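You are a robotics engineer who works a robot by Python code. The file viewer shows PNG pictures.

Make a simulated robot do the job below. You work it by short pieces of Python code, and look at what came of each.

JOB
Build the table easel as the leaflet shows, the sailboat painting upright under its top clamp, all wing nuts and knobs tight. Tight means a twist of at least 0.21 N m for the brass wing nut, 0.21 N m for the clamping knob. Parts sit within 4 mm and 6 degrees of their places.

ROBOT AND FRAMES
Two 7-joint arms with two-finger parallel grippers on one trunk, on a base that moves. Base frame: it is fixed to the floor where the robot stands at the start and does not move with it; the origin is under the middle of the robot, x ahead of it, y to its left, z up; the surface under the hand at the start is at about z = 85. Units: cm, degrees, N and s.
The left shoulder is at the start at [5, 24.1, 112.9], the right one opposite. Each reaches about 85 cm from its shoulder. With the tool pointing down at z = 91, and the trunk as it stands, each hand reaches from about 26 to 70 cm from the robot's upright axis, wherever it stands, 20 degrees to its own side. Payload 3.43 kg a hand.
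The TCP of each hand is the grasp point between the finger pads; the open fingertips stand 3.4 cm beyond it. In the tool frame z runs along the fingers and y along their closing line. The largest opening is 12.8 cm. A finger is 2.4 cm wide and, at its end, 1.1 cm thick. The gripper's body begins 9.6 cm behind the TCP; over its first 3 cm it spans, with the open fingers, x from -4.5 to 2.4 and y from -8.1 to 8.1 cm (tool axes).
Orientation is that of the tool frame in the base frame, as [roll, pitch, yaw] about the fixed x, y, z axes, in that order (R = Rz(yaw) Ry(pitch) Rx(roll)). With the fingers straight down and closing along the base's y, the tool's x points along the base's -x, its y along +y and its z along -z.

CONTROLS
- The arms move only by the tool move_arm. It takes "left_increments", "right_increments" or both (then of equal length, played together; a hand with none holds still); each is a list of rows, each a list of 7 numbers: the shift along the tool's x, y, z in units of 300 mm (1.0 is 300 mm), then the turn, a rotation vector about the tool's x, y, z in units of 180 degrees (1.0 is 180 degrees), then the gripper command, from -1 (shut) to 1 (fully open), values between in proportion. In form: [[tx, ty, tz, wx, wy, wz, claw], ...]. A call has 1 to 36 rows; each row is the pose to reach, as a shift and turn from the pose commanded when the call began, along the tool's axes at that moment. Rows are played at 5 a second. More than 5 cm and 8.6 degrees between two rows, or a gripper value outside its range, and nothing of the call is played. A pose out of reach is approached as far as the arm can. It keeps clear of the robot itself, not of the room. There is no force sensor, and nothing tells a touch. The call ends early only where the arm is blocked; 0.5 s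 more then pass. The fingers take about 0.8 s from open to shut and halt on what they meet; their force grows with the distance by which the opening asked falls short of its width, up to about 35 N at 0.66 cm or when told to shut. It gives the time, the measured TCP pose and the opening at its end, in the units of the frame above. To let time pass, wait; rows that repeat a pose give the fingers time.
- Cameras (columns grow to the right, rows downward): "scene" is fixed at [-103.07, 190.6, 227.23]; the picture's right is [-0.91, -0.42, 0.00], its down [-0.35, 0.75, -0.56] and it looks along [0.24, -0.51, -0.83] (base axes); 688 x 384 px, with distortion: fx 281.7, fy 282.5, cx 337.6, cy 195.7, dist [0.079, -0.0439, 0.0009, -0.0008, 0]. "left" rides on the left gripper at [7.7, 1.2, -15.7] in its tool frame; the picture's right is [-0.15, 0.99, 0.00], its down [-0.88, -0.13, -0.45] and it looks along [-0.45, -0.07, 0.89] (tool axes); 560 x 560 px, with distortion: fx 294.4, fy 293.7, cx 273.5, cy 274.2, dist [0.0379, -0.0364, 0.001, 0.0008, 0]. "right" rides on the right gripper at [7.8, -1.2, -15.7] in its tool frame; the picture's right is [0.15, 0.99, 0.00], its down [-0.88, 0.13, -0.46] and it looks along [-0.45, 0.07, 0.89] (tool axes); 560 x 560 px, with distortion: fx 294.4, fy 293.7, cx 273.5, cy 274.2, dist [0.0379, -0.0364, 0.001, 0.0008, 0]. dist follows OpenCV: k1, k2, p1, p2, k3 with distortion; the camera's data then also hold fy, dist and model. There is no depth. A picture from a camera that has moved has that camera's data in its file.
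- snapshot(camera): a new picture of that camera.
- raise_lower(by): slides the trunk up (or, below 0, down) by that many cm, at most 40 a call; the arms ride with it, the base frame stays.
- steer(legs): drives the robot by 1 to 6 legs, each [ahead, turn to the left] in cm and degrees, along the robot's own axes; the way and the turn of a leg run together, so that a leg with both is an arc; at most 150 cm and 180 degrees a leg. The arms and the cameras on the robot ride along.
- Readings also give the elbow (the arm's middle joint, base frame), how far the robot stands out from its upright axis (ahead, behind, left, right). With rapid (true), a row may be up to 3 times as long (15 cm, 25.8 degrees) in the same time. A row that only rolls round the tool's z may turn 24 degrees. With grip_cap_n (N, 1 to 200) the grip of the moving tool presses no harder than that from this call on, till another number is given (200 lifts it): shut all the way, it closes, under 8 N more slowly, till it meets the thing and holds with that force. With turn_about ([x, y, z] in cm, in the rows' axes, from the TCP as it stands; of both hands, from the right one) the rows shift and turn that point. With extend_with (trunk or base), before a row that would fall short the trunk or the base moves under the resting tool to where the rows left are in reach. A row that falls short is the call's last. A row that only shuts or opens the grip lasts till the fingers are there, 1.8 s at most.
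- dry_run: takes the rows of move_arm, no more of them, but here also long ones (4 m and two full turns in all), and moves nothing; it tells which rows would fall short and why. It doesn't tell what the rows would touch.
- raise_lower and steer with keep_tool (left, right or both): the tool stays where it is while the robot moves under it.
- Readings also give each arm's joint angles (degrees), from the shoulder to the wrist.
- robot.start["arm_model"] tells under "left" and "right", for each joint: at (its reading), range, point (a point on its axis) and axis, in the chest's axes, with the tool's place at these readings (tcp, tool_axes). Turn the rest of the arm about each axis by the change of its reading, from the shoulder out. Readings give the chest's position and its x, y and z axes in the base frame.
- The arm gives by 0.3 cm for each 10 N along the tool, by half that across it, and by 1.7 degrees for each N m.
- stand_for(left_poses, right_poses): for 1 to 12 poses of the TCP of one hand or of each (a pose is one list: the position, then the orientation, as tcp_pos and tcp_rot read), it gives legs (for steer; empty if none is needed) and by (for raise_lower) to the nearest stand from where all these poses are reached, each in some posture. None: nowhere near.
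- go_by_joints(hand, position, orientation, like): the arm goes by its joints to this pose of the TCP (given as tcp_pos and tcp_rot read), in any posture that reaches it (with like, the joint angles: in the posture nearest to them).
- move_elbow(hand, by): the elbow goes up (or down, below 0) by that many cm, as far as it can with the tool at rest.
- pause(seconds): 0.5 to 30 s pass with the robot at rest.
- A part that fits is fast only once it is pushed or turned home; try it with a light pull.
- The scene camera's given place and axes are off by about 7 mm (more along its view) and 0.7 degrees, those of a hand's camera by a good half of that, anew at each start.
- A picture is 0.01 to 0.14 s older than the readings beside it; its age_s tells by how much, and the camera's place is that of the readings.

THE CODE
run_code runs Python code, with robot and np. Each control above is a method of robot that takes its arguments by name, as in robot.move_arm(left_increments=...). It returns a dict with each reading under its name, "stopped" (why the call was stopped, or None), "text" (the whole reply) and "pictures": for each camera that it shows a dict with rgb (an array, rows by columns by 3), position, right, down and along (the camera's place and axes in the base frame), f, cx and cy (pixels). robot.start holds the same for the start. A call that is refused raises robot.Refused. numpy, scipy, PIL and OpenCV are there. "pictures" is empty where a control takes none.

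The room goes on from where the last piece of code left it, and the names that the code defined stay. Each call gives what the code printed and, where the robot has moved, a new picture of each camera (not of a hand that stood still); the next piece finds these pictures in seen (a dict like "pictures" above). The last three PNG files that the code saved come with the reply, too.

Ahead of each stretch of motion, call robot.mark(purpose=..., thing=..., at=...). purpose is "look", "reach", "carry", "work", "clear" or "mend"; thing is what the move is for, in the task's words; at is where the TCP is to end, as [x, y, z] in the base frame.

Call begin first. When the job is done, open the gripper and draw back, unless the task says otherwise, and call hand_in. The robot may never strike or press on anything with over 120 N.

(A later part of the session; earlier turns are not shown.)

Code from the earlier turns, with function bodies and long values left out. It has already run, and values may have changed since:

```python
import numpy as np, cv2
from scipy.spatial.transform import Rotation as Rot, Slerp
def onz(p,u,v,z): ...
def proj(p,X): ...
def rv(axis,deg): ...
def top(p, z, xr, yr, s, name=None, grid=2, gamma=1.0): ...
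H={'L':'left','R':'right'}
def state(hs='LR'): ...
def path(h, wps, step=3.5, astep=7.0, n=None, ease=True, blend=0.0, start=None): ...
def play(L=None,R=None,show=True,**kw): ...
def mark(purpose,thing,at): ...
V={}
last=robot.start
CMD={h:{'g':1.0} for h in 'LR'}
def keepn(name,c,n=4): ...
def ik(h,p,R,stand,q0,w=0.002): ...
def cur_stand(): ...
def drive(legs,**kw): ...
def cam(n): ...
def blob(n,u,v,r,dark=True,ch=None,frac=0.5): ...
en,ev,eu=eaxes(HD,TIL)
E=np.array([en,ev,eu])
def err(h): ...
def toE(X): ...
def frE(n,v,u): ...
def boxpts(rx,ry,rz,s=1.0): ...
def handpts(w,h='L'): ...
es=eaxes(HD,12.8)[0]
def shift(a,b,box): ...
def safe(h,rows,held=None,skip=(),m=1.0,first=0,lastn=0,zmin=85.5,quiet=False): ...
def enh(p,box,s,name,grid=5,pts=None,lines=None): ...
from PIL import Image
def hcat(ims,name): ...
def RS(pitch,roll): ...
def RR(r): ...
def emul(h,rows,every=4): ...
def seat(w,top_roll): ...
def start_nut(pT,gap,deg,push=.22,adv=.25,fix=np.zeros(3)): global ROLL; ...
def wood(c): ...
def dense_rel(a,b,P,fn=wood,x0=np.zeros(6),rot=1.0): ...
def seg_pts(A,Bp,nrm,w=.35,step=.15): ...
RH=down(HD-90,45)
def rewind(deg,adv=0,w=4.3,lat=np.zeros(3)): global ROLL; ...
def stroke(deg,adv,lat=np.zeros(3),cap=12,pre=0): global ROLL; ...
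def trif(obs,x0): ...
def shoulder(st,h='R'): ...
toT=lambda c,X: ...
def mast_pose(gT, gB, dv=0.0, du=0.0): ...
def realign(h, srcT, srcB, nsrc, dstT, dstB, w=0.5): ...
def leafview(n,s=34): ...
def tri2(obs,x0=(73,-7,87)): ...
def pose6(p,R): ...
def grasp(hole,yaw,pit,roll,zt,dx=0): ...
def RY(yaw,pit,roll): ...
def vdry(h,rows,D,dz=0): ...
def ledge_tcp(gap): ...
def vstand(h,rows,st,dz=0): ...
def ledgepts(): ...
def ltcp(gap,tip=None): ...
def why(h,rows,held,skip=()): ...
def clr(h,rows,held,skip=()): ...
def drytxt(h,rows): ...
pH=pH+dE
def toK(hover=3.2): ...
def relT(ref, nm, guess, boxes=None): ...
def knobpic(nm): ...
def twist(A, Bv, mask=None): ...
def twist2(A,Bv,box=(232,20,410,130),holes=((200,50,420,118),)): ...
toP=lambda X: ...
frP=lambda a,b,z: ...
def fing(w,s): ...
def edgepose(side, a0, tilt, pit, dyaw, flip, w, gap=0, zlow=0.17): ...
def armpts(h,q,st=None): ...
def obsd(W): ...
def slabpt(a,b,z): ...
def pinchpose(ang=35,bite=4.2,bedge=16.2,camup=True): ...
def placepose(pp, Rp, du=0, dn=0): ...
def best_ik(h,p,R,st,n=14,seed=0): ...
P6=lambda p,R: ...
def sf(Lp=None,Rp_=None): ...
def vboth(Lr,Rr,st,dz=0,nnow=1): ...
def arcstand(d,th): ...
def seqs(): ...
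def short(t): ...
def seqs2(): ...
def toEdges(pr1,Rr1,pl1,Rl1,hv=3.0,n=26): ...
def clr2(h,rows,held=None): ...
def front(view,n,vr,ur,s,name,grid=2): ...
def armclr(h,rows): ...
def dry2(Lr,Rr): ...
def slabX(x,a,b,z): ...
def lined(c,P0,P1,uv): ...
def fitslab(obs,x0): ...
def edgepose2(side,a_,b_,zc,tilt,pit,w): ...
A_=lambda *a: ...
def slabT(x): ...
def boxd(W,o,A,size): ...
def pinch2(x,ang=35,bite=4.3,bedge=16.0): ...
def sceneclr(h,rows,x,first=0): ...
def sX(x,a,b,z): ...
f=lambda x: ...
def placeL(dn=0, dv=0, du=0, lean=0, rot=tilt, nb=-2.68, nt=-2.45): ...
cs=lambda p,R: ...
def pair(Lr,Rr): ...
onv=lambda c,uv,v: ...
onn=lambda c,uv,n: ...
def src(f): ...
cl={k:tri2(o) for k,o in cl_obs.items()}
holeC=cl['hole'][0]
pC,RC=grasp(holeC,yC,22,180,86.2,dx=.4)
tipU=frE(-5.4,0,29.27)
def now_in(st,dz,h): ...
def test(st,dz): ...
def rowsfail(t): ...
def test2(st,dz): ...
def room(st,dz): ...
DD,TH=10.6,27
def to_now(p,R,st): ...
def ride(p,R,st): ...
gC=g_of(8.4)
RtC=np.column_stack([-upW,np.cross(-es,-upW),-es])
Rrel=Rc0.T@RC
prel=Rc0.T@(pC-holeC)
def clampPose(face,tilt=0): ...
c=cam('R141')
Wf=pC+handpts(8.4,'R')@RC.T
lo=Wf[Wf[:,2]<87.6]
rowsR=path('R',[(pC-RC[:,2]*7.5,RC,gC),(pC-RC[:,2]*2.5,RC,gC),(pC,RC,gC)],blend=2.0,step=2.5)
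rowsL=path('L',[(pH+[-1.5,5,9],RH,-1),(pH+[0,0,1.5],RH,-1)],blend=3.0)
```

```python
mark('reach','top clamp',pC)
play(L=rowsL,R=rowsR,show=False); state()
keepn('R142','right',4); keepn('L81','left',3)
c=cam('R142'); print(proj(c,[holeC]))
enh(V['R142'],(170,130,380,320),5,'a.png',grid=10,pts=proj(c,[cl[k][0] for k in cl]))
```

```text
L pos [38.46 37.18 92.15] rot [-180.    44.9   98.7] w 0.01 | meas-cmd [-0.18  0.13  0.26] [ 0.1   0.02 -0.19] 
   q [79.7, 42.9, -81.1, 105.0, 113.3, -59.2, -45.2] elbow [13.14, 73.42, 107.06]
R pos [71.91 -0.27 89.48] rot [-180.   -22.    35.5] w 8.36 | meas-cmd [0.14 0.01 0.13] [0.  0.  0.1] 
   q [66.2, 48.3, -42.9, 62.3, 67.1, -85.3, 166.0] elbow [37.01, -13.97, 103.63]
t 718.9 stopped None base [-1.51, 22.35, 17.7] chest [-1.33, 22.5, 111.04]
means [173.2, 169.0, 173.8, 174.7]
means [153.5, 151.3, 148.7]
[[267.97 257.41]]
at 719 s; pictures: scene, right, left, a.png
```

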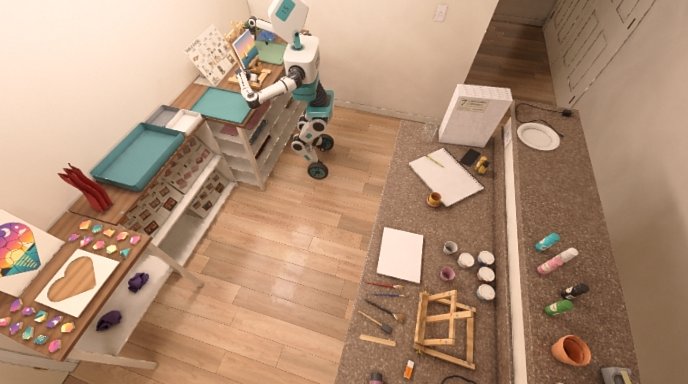

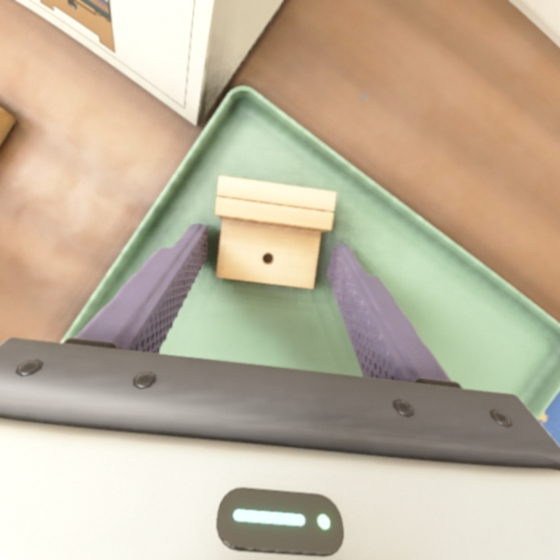

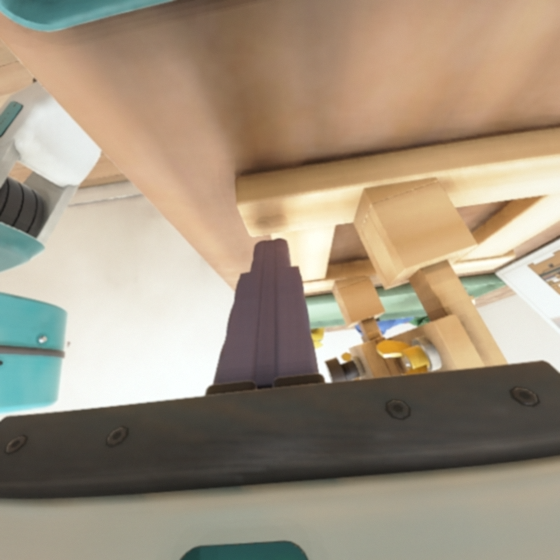

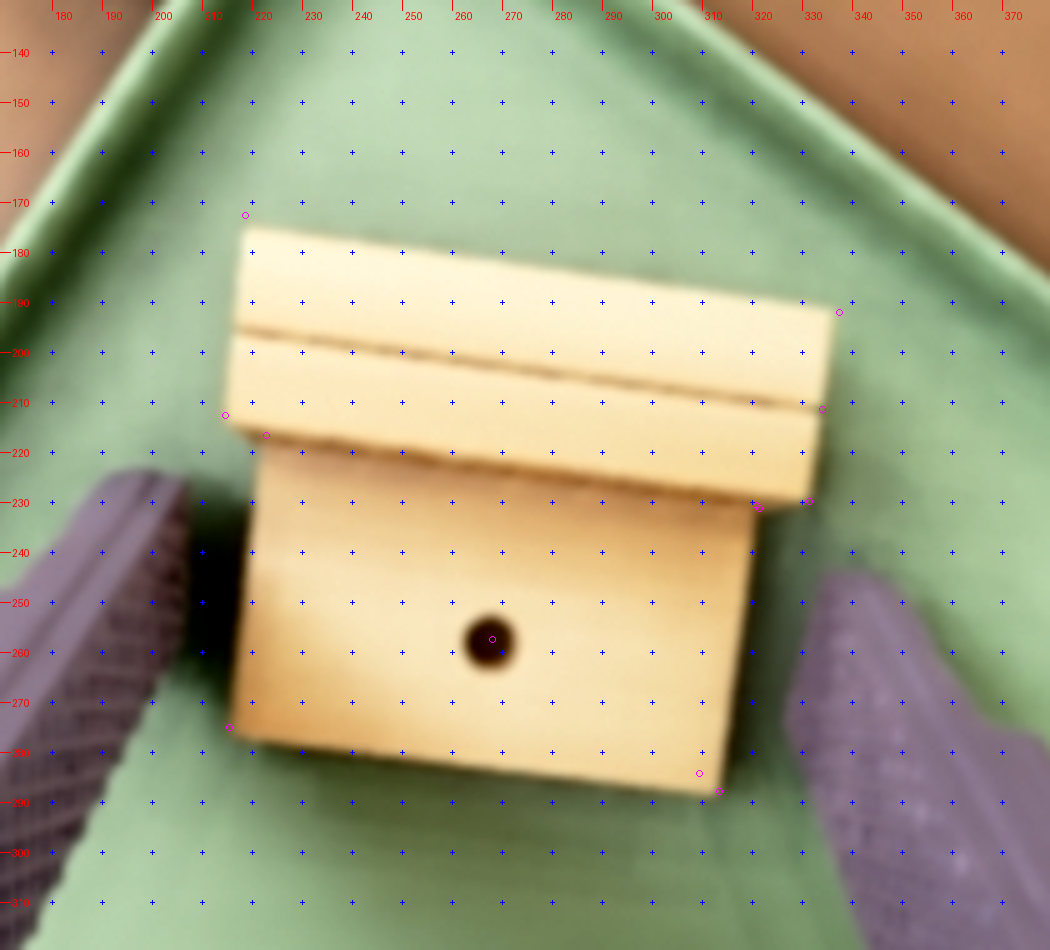

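```python
for k in ['L45','L46','L47','L48','L49','L50','L55']: print(k,cam(k)['tp'].round(2))
mark('work','base (hold it steady), top clamp (grip)',pC)
pl_=CMD['L']['p'].copy()
tgt=pH+[0.1,-0.1,0]
rowsL=[(pl_+(tgt-pl_)*s,RH,-1) for s in (.3,.55,.75,.9,1,1)]
play(L=rowsL,R=[(pC,RC,-1)]*6,show=False); state()
keepn('R143','right',4); keepn('L82','left',3)
enh(V['R143'],(170,130,380,320),5,'a.png',grid=10,pts=proj(cam('R143'),[cl[k][0] for k in cl]))
```

```text
L45 [ 35.27  50.84 112.06]
L46 [ 35.27  50.83 112.05]
L47 [ 36.78  51.1  112.06]
L48 [ 36.75  51.07 112.1 ]
L49 [ 36.77  51.08 112.09]
L50 [ 36.77  51.07 112.09]
L55 [ 36.78  51.12 111.99]
L pos [38.56 37.   90.59] rot [179.9  45.   98.8] w 0.01 | meas-cmd [-0.18  0.05  0.2 ] [ 0.01 -0.07 -0.02] 
   q [78.1, 42.5, -81.5, 104.3, 112.3, -58.2, -46.3] elbow [12.97, 72.91, 106.27]
R pos [71.89 -0.5  89.29] rot [179.9 -21.9  35.4] w 6.33 | meas-cmd [ 0.12 -0.22 -0.06] [-0.13  0.03 -0.04] 
   q [66.2, 48.3, -42.9, 62.1, 67.1, -85.3, 165.8] elbow [37.01, -13.97, 103.63]
t 720.3 stopped None base [-1.51, 22.35, 17.7] chest [-1.34, 22.5, 111.05]
means [178.1, 170.8, 170.1, 177.8]
means [148.0, 147.8, 148.4]
at 720 s; pictures: scene, right, left, a.png
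```

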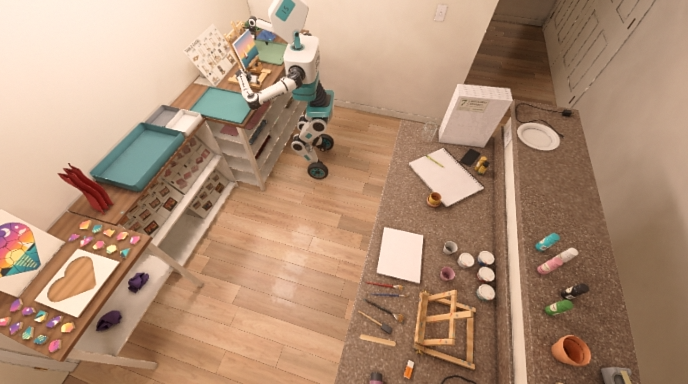

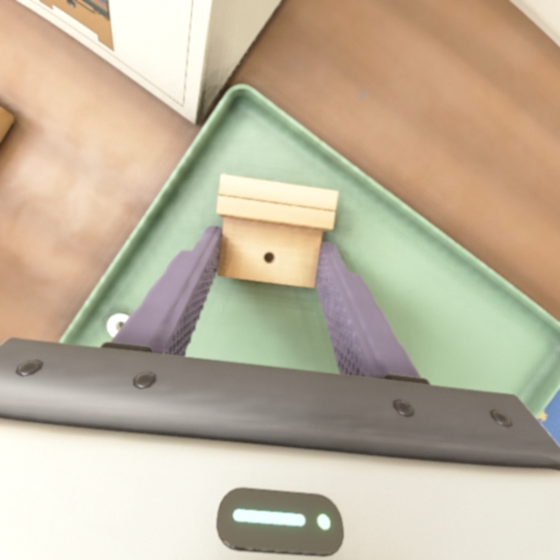

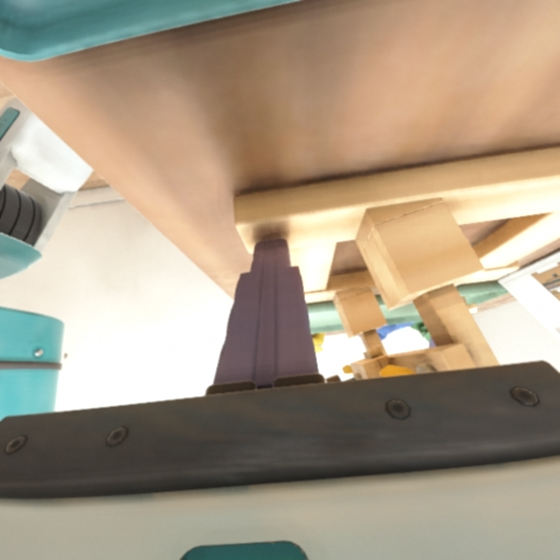

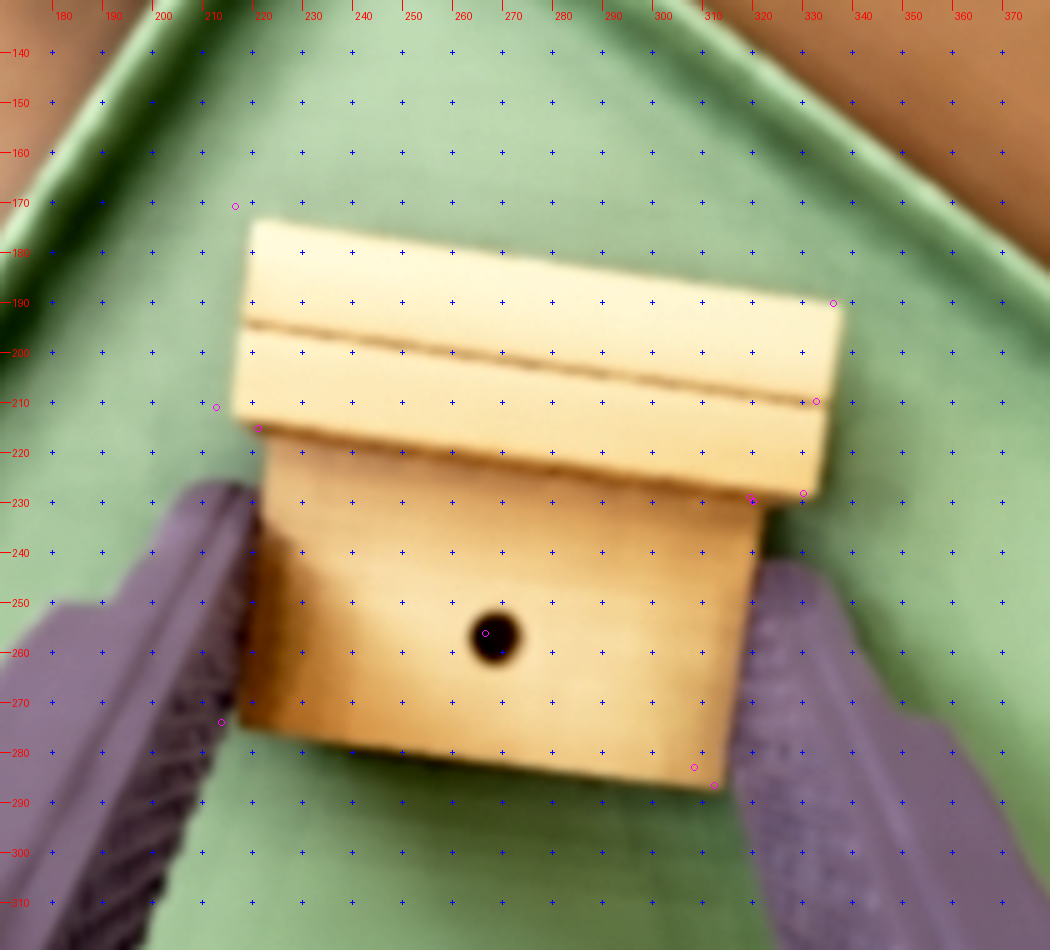

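```python
for k in ['L30','L31','L32','L33','L34','L35','L36','L37','L38','L39','L40','L41','L42','L43','L44']: print(k,cam(k)['tp'].round(2),end='; ')
print()
c=cam('R143'); uvh=blob('R143',268.7,257,9); print(uvh)
hW=onz(c,uvh[0],uvh[1],87.3); hT=toT(c,hW); print(hW,hT,prel, Rrel.T@(-prel))
a_=onz(c,219.0,194.3,88.7); b_=onz(c,335,210.6,88.7); d_=a_-b_; yCh=np.degrees(np.arctan2(d_[1],d_[0]))-90; print('yaw',yCh,np.linalg.norm(d_), (rv([0,0,1],yCh).T@((a_+b_)/2-hW)))
RcT=c['tR'].T@rv([0,0,1],yCh)   # clamp axes in the tool frame
CLP=np.vstack([boxpts((-1.6,2.2),(-3.2,3.2),(-1.9,0),.8),boxpts((2.2,3.3),(-3.5,3.5),(-1.2,1.4),.8),boxpts((3.3,4.5),(-3.5,3.5),(.6,1.4),.8)])
heldC=hT+CLP@RcT.T
def clampPose(face,tilt=0):
    Rt=rv(es,tilt)@RtC@RcT.T; return face-Rt@hT,Rt
pe_,Re_=clampPose(tipU-es*(1.3+2.0)); print(pe_,np.degrees(Rot.from_matrix(RS(55.2,0).T@Re_).as_rotvec()))
wps=[(pC+[-.8,-.3,4],RC,-1),(np.array([56,1,105.]),RY(27,24,135),-1),(np.array([42,12,117.]),RS(32,65),-1),(pe_-es*2.5,Re_,-1),(pe_,Re_,-1)]
rowsR=path('R',wps,blend=3.0); print(len(rowsR)); print(safe('R',rowsR,held=heldC,first=1,m=.5,zmin=85.3)); why('R',rowsR,heldC); print(armclr('R',rowsR)); emul('R',rowsR)
```

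```text
L30 [37.8  36.87 91.13]; L31 [37.67 36.9  90.58]; L32 [46.01 76.8  91.52]; L33 [46.17 76.8  89.14]; L34 [ 41.64  28.83 115.76]; L35 [ 43.27  26.61 115.57]; L36 [ 44.44  26.76 115.3 ]; L37 [ 47.42  27.2  114.56]; L38 [ 29.86  50.04 112.  ]; L39 [ 35.24  50.86 111.96]; L40 [ 35.24  50.87 111.96]; L41 [ 35.24  50.87 111.95]; L42 [ 35.22  50.86 111.96]; L43 [ 35.24  50.87 111.95]; L44 [ 35.24  50.82 111.97]; 
(268.54, 257.12)
[72.52  0.09 87.3 ] [ 0.   -0.03  2.19] [-0.87  0.    2.06] [0.04 0.   2.23]
yaw 35.95025970684216 6.891523390502118 [ 3.29 -0.07  1.4 ]
[ 44.58  26.83 123.88] [-0.29 -0.08  0.52]
27
clearance 1.2 at stuC row 26 of 27, lowest 87.9 OK
True
   stuC (np.float64(1.2), 26, 'held', array([-1.3, -0. ,  3.7]))
   pt5 (np.float64(2.2), 12, 'held', array([4.4, 3.4, 3.3]))
   pt6 (np.float64(2.4), 13, 'held', array([4.4, 3.4, 3.3]))
   pt4 (np.float64(3.0), 12, 'held', array([4.4, 3.4, 3.3]))
   pt7 (np.float64(3.1), 14, 'hand', array([1.2, 4.3, 3.4]))
((np.float64(12.3), 'nRU', 9), array([ 130.,   26.,  -77.,  111.,   78., -108.,   88.]))
[71.4 -0.4 91. ] [ 67.  49. -43.  64.  68. -87. 167.] 0.0 elbow [ 37. -14. 104.]
[ 62.2   0.5 100.2] [ 68.  61. -39.  92.  75. -99. 163.] 0.0 elbow [ 34. -20. 107.]
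[ 53.2   3.6 107.4] [  77.   63.  -37.  111.   82. -112.  154.] 0.0 elbow [ 33. -20. 109.]
[ 46.2   8.8 113.5] [ 105.   58.  -57.  120.   93. -115.  149.] 0.0 elbow [ 35. -18. 117.]
[ 42.4  14.4 118.1] [ 123.   46.  -68.  120.   97. -115.  136.] 0.0 elbow [ 35. -13. 124.]
[ 42.1  20.2 121.2] [ 128.   34.  -72.  117.   90. -114.  116.] 0.0 elbow [ 35.  -8. 128.]
[ 42.7  25.8 124. ] [ 131.   27.  -75.  114.   81. -110.   92.] 0.0 elbow [ 35.  -4. 130.]
[ 44.6  26.8 123.9] [ 130.   26.  -77.  111.   78. -108.   88.] 0.0 elbow [ 35.  -4. 130.]
at 720 s; pictures: scene
```

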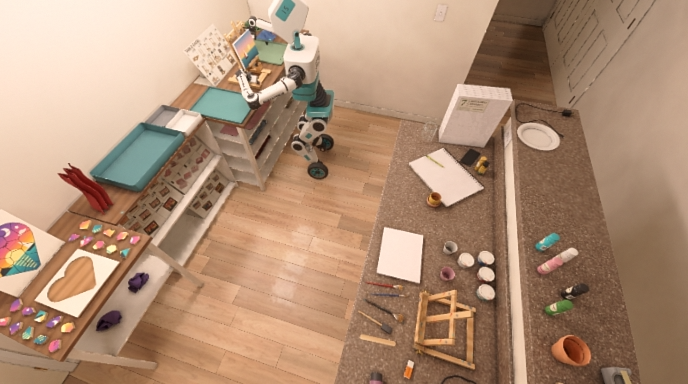

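```python
def margins(h,rows,q0=None):
    q=np.array(last[H[h]+'_joint angles']) if q0 is None else q0.copy(); qs=[]; em=0
    for p,R,g in rows:
        q,e=ik(h,p,R,cur_stand(),q); qs.append(q); em=max(em,e)
    qs=np.array(qs); return 'j4 %.0f j6 %.0f j7 %.0f..%.0f e %.2f'%(qs[:,3].max(),qs[:,5].min(),qs[:,6].min(),qs[:,6].max(),em),q
cands={}
for nm,(v1,v2) in {'a':((np.array([55,-1,104.]),RY(30,35,135)),(np.array([41,12,115.]),RY(20,42,60))),
                   'b':((np.array([54,0,103.]),RY(35,40,130)),(np.array([40,14,113.]),RY(30,45,60))),
                   'c':((np.array([54,0,101.]),RY(35,38,130)),(np.array([40,15,110.]),RY(35,45,70))),
                   'd':((np.array([54,1,101.]),RY(40,38,135)),(np.array([39,18,112.]),RY(35,45,65)))}.items():
    wps=[(pC+[-.8,-.3,4],RC,-1),(*v1,-1),(*v2,-1),(pe_-es*2.5,Re_,-1),(pe_,Re_,-1)]
    r_=path('R',wps,blend=3.0); cands[nm]=r_
    print(nm,len(r_),margins('R',r_)[0],'clr %.1f'%clr('R',r_,heldC,skip=('stuC',)),drytxt('R',r_))
```

```text
a 28 j4 134 j6 -115 j7 87..168 e 0.00 clr 3.2 ok
b 28 j4 139 j6 -115 j7 87..168 e 0.00 clr 2.4 ok
c 29 j4 142 j6 -115 j7 87..168 e 0.00 clr 1.5 ok
d 29 j4 140 j6 -115 j7 87..168 e 0.00 clr 0.7 ok
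at 720 s; pictures: scene
```

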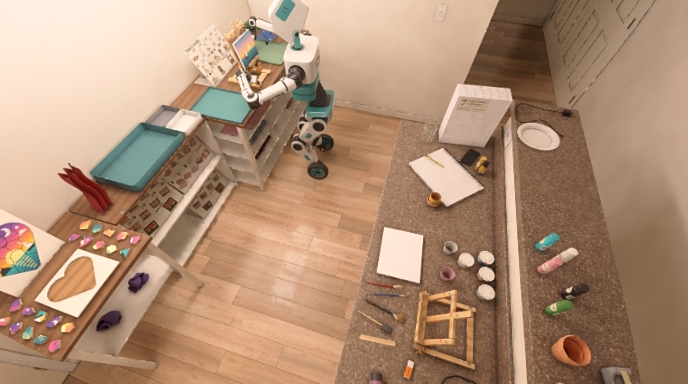

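```python
for nm,(v1,v2) in {'e':((np.array([56,-2,108.]),RY(25,36,135)),(np.array([43,10,120.]),RY(15,45,60))),
                   'f':((np.array([57,-2,109.]),RY(28,42,125)),(np.array([44,11,121.]),RY(15,50,55))),
                   'g':((np.array([54,-3,107.]),RY(25,36,130)),(np.array([41.5,11,119.]),RY(12,42,55)))}.items():
    wps=[(pC+[-.8,-.3,4],RC,-1),(*v1,-1),(*v2,-1),(pe_-es*2.5,Re_,-1),(pe_,Re_,-1)]
    r_=path('R',wps,blend=3.0); cands[nm]=r_
    print(nm,len(r_),margins('R',r_)[0],'clr %.1f'%clr('R',r_,heldC,skip=('stuC',)),drytxt('R',r_)); why('R',r_,heldC)
```

```text
e 28 j4 127 j6 -115 j7 87..169 e 0.00 clr 3.2 ok
   stuC (np.float64(1.2), 27, 'held', array([-1.3, -0. ,  3.7]))
   pt8 (np.float64(3.2), 27, 'held', array([1.3, 0.7, 4.8]))
   mast (np.float64(3.4), 27, 'held', array([-2.2, -0. ,  3.4]))
   nRU (np.float64(3.8), 19, 'hand', array([-1.2,  4.3,  3.4]))
   pt7 (np.float64(3.9), 16, 'held', array([2.6, 3.4, 4.6]))
f 28 j4 128 j6 -115 j7 87..168 e 0.00 clr 2.7 ok
   stuC (np.float64(1.2), 27, 'held', array([-1.3, -0. ,  3.7]))
   pt8 (np.float64(2.7), 17, 'held', array([2.6, 3.4, 4.6]))
   nRU (np.float64(2.8), 19, 'hand', array([-1.2,  4.3,  3.4]))
   pt7 (np.float64(3.2), 17, 'held', array([2.6, 3.4, 4.6]))
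   mast (np.float64(3.4), 27, 'held', array([-2.2, -0. ,  3.4]))
g 28 j4 128 j6 -115 j7 88..168 e 0.00 clr 3.2 ok
   stuC (np.float64(1.2), 27, 'held', array([-1.3, -0. ,  3.7]))
   pt8 (np.float64(3.2), 27, 'held', array([1.3, 0.7, 4.8]))
   mast (np.float64(3.4), 27, 'held', array([-2.2, -0. ,  3.4]))
   pt7 (np.float64(4.4), 27, 'held', array([ 2.6, -0.1,  4.5]))
   cbu (np.float64(4.5), 27, 'held', array([-1.3,  3.2,  3.7]))
at 720 s; pictures: scene
```

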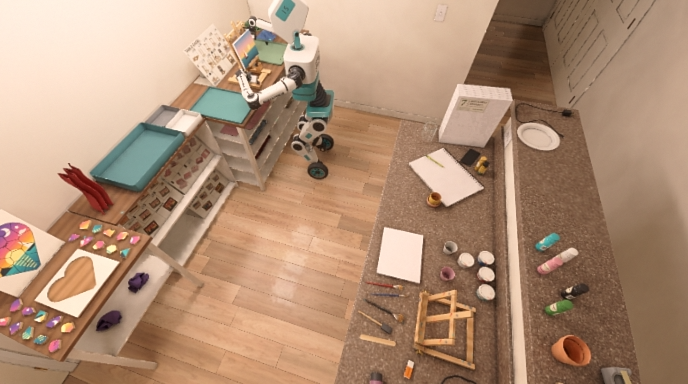

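```python
mark('carry','top clamp',pe_)
rowsR=cands['g']; pl_=CMD['L']['p'].copy()
rowsL=[(pl_-[0,0,.35*min(1,(i+1)/4)],RH,-1) for i in range(len(rowsR))]
play(L=rowsL,R=rowsR,show=False); state(); print(err('R'))
keepn('R144','right',5); V['R144']['loaded']=True; keepn('L83','left',3)
c=cam('R144')
enh(V['R144'],(200,150,340,310),6,'a.png',grid=10,pts=proj(c,[tipU,c['tp']+c['tR']@hT]))
front('R144',-4.0,(-14,14),(4,38),28,'b.png')
```

```text
L pos [38.56 37.02 90.58] rot [179.8  45.4  98.4] w 0.01 | meas-cmd [-0.18  0.07  0.54] [-0.37 -0.2  -0.35] 
   q [77.8, 42.6, -81.3, 104.3, 112.5, -58.0, -46.6] elbow [12.79, 72.87, 106.26]
R pos [ 44.56  26.78 123.9 ] rot [ 178.5   55.3 -172.6] w 6.33 | meas-cmd [-0.02 -0.05  0.02] [ 0.26  0.01 -0.2 ] 
   q [139.6, 27.2, -88.1, 111.2, 84.7, -98.1, 89.6] elbow [31.52, -5.08, 132.81]
t 727.0 stopped None base [-1.51, 22.35, 17.7] chest [-1.29, 22.45, 110.95]
(array([-0.03, -0.04,  0.02]), array([ 0.3 , -0.03, -0.14]))
means [159.5, 153.1, 160.3, 170.8, 161.0]
means [146.1, 150.1, 140.2]
at 727 s; pictures: scene, right, a.png, b.png
```

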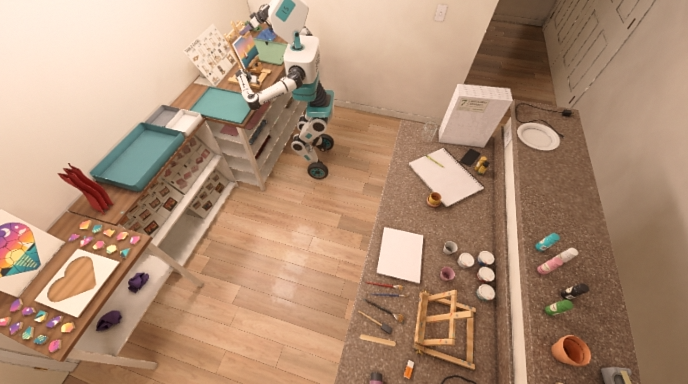

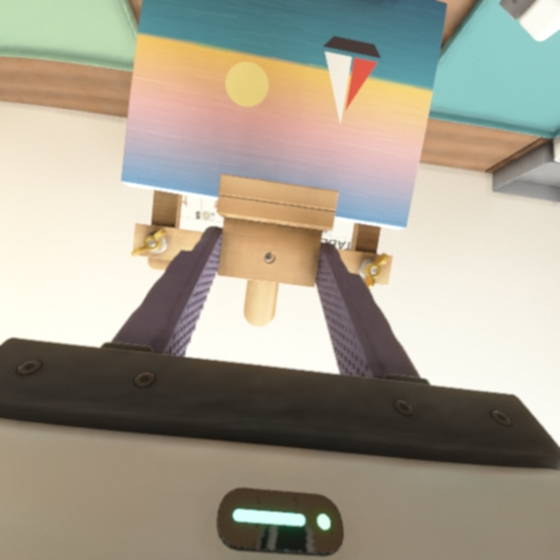

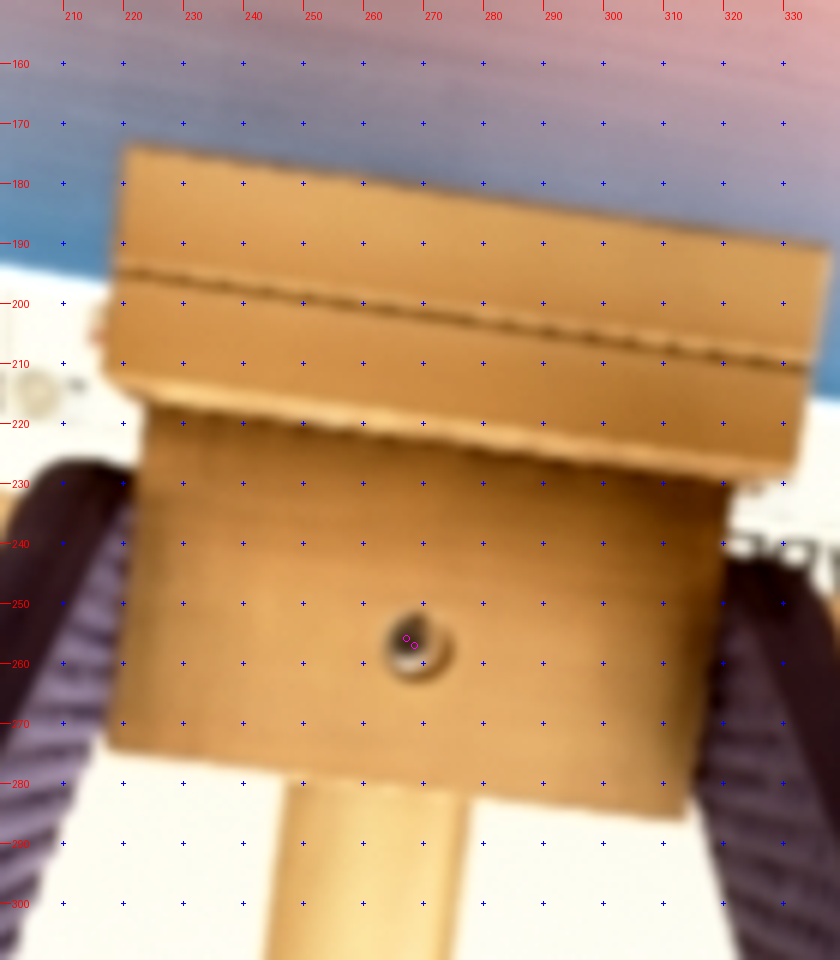

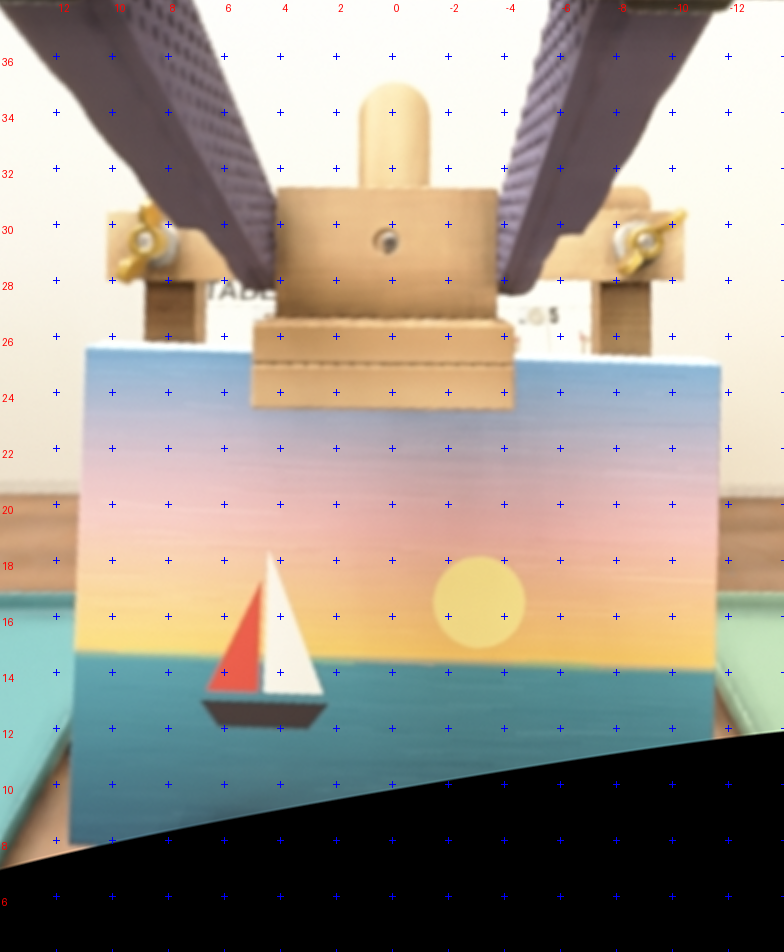

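```python
c=cam('R144')
enh(V['R144'],(258,246,280,268),30,'t0.png',grid=2,pts=proj(c,[tipU,c['tp']+c['tR']@hT,c['tp']+c['tR']@(hT+RcT@[0,0,-1.3])]))
enh(V['R144'],(128,222,178,262),12,'t1.png',grid=5); enh(V['R144'],(350,250,400,290),12,'t2.png',grid=5)
hcat(['t1.png','t2.png'],'b.png'); Image.open('t0.png').save('a.png')
front('R144',-2.35,(-12,12),(23,37),60,'c.png',grid=1)
print(toE(c['position']), 'es in E',E@es)
```

```text
[-27.71  -0.83  28.97] es in E [ 1.    0.   -0.01]
at 727 s; pictures: b.png, a.png, c.png
```

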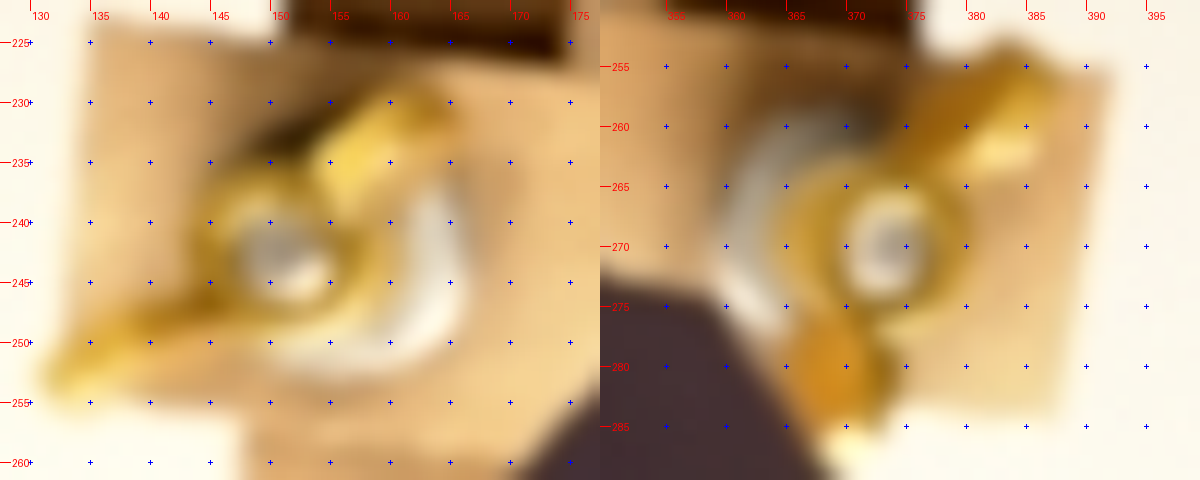

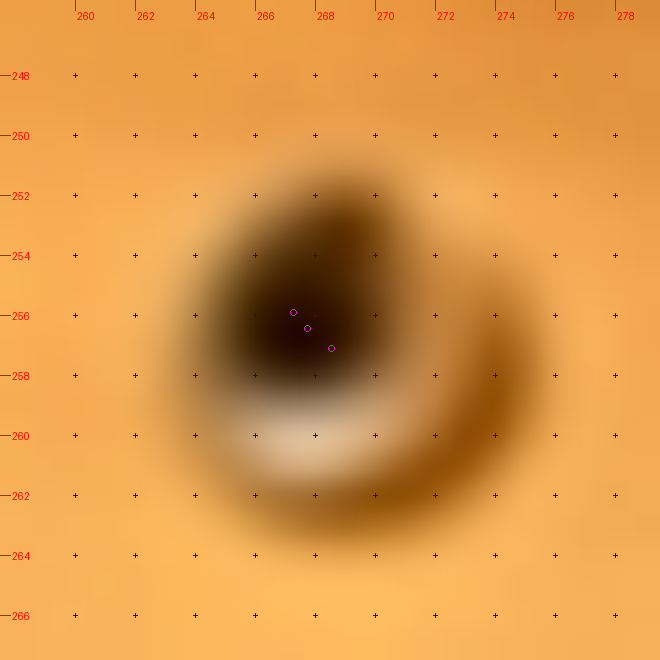

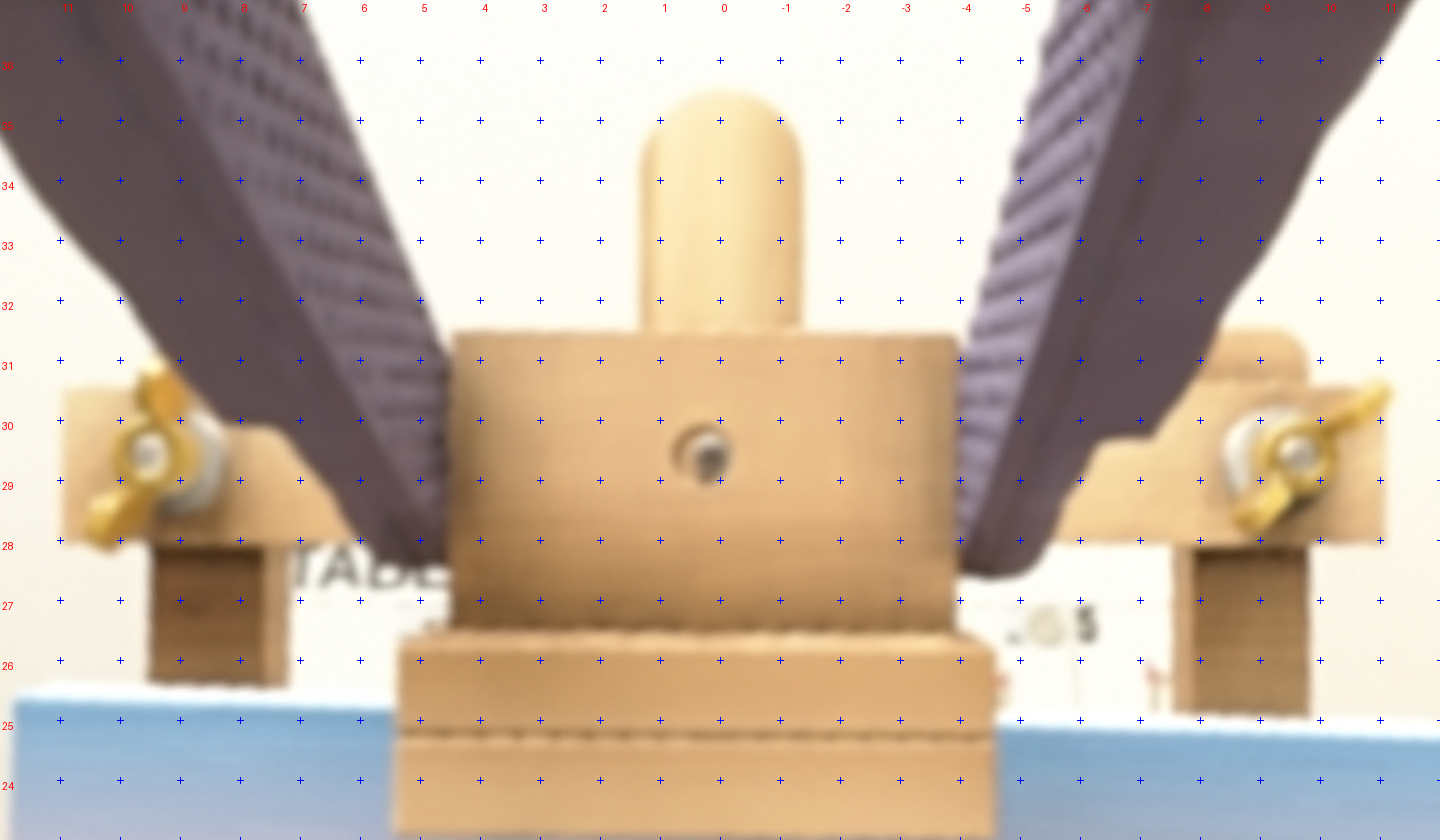

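```python
c=cam('R144')
f=lambda n:(onn(c,(373.5,270.2),n)-onn(c,(151.0,242.7),n))[1]-19.0
from scipy.optimize import brentq
n_o=brentq(f,-6,0); a_=onn(c,(373.5,270.2),n_o); b_=onn(c,(151.0,242.7),n_o); print(n_o,a_,b_)
mid=frE(*(a_+b_)/2); t_mid=mid+es*((-5.4-n_o)/(es@en)); print('tip from outer',toE(t_mid),proj(c,[t_mid]))
t_see=frE(*onn(c,(267.5,256.5),-5.4)); print('tip seen',toE(t_see))
hb=c['tp']+c['tR']@(hT+RcT@[0,0,-1.3]); ax=c['tR']@RcT@[0,0,-1]; print('hole back',toE(hb),'axis',E@ax,'on axis at tip',toE(hb+es*2),proj(c,[hb+es*2]))
print(shift(V['R143'],V['R144'],(215,165,340,200)) )
```

```text
-2.584653446873623 [-2.58  9.42 29.42] [-2.58 -9.58 29.4 ]
tip from outer [-5.4  -0.08 29.45] [[266.01 258.13]]
tip seen [-5.4   0.02 29.31]
hole back [-7.37 -0.04 29.28] axis [ 1.   -0.   -0.01] on axis at tip [-5.37 -0.04 29.25] [[266.82 255.56]]
Traceback (most recent call last):
  File "code326", line 8, in <module>
    print(shift(V['R143'],V['R144'],(215,165,340,200)) )
          ~~~~~^^^^^^^^^^^^^^^^^^^^^^^^^^^^^^^^^^^^^^^
  File "code55", line 5, in shift
    cc,W=cv2.findTransformECC(f(a),f(b),W,cv2.MOTION_TRANSLATION,(3,50,1e-5),None,1); return W[:,2].round(2),round(cc,3)
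         ~~~~~~~~~~~~~~~~~~~~^^^^^^^^^^^^^^^^^^^^^^^^^^^^^^^^^^^^^^^^^^^^^^^^^^^^^^^
cv2.error: OpenCV(4.12.0) /io/opencv/modules/video/src/ecc.cpp:589: error: (-7:Iterations do not converge) The algorithm stopped before its convergence. The correlation is going to be minimized. Images may be uncorrelated or non-overlapped in function 'findTransformECC'
at 727 s; pictures: none, as the robot has not moved
```

```python
p0=CMD['R']['p'].copy(); R1=CMD['R']['R']; fix=ev*.03+eu*.05
mark('carry','top clamp',p0+fix+es*1.6)
play(R=[(p0+fix+es*s,R1,-1) for s in (.5,1.1,1.45,1.6)],show=False); print(err('R'))
keepn('R145','right',6); V['R145']['loaded']=True
c=cam('R145'); hb=c['tp']+c['tR']@(hT+RcT@[0,0,-1.3]); print('hole back',toE(hb))
enh(V['R145'],(258,246,280,268),30,'a.png',grid=2,pts=proj(c,[hb+es*.4,c['tp']+c['tR']@hT]))
front('R145',-2.35,(-12,12),(23,37),60,'c.png',grid=1)
```

```text
(array([-0.  ,  0.04,  0.1 ]), array([ 0.33, -0.03, -0.05]))
means [156.8, 160.6, 150.9, 152.9, 147.0, 154.6]
hole back [-5.76  0.02 29.39]
at 728 s; pictures: scene, right, a.png, c.png
```

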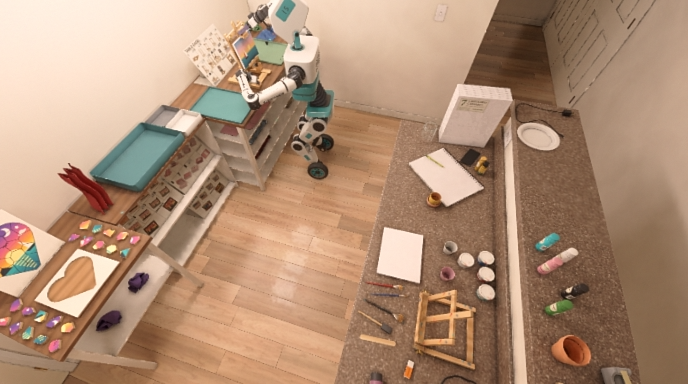

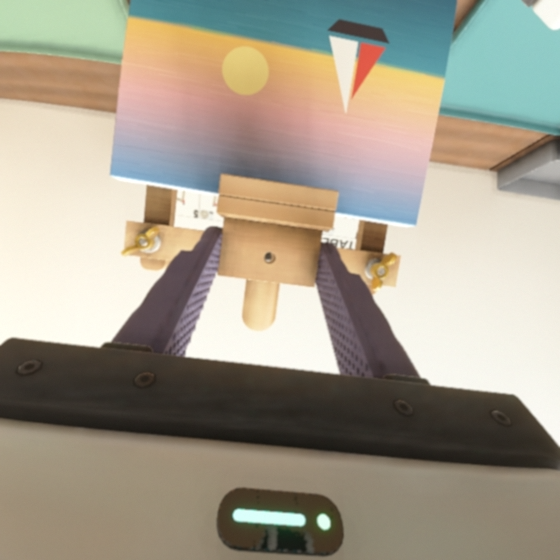

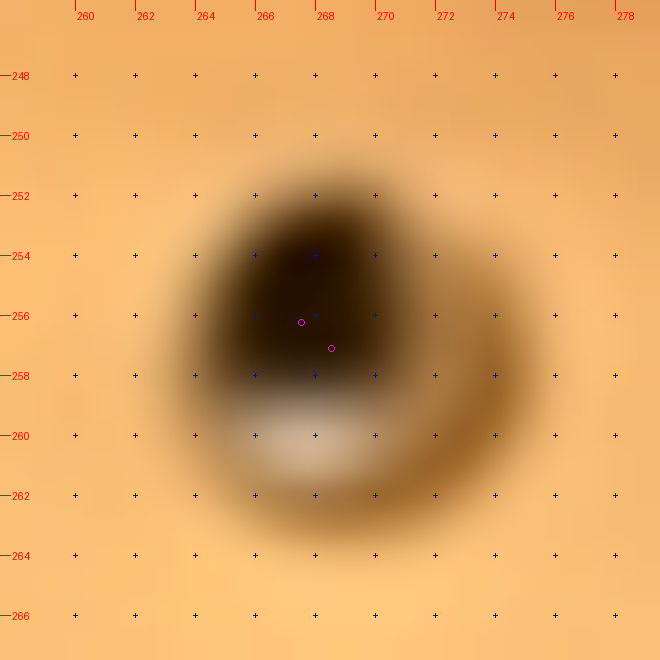

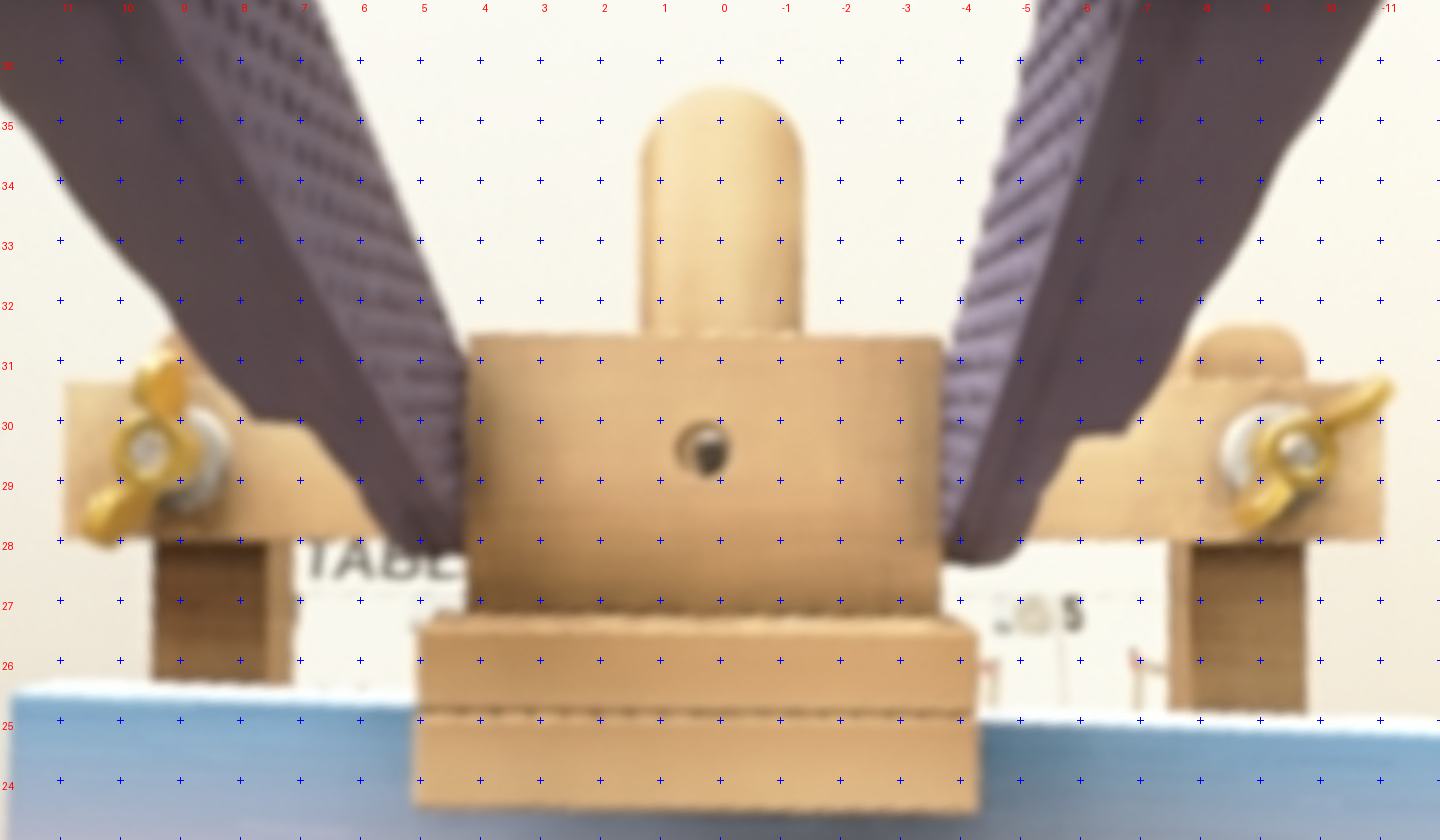

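```python
p0=CMD['R']['p'].copy(); R1=CMD['R']['R']
mark('carry','top clamp',p0+es*3.45)
play(R=[(p0+es*s,R1,-1) for s in (.25,.5,.75,1.05,1.3)],show=False); print(err('R'))
keepn('R146','right',5); V['R146']['loaded']=True
c=cam('R145'); uA=[147.3,241.8]; 
def outerU(nm,guessL,guessR):
    c=cam(nm); return proj(c,[guessL,guessR])
oL,oR=frE(-2.58,9.45,29.46),frE(-2.58,-9.58,29.44)
REFA,REFB=toT(cam('R145'),oL),toT(cam('R145'),oR)
g_=cam('R145')['tR'].T@(cam('R145')['tp']-cam('R146')['tp'])
x,e=relT('R145','R146',g_); print('easel in hand frame moved',(E@cam('R145')['tR']@x).round(2),'expected',(E@cam('R145')['tR']@g_).round(2),e)
c=cam('R146'); enh(V['R146'],(258,246,280,268),30,'a.png',grid=2)
```

```text
(array([ 0.11, -0.07, -0.05]), array([ 0.28, -0.03, -0.33]))
means [153.2, 159.7, 165.4, 164.3, 160.6]
easel in hand frame moved [-1.26  0.01  0.07] expected [-1.38  0.07  0.17] 0.19252306368923655
at 730 s; pictures: scene, right, a.png
```

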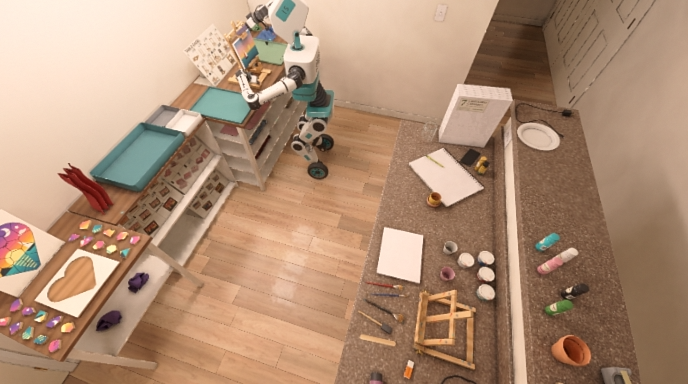

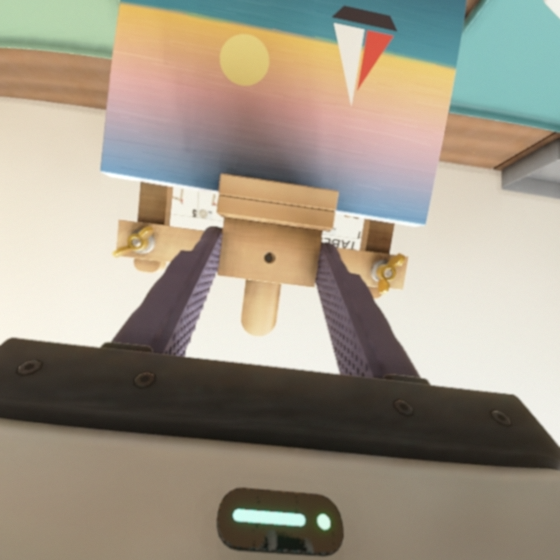

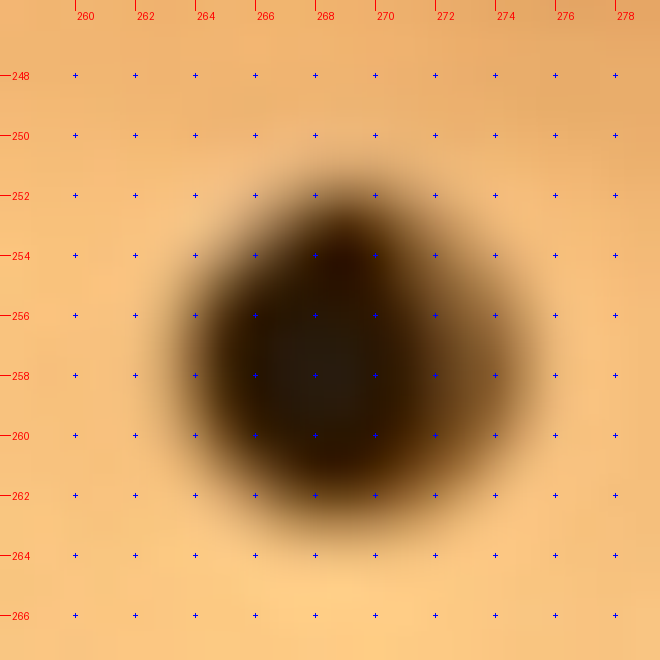

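```python
p1=CMD['R']['p'].copy()
play(R=[(p1+es*s,R1,-1) for s in (.35,.75,1.15,1.5,1.8,2.0,2.15)],show=False); print(err('R'),err('L'))
keepn('R147','right',5); V['R147']['loaded']=True
g_=cam('R145')['tR'].T@(cam('R145')['tp']-cam('R147')['tp'])
x,e=relT('R145','R147',g_); print('easel in hand frame moved',(E@cam('R145')['tR']@x).round(2),'expected',(E@cam('R145')['tR']@g_).round(2),e)
front('R147',-3.65,(-12.5,12.5),(20,37),56,'c.png',grid=1)
```

```text
(array([0.1 , 0.06, 0.06]), array([ 0.28, -0.03, -0.33])) (array([-0.27,  0.1 ,  0.49]), array([-0.32, -0.14, -0.43]))
means [162.1, 157.7, 166.2, 166.0, 163.5]
easel in hand frame moved [-3.42 -0.02  0.08] expected [-3.5  -0.02  0.11] 0.14154804028817125
at 731 s; pictures: scene, right, c.png
```

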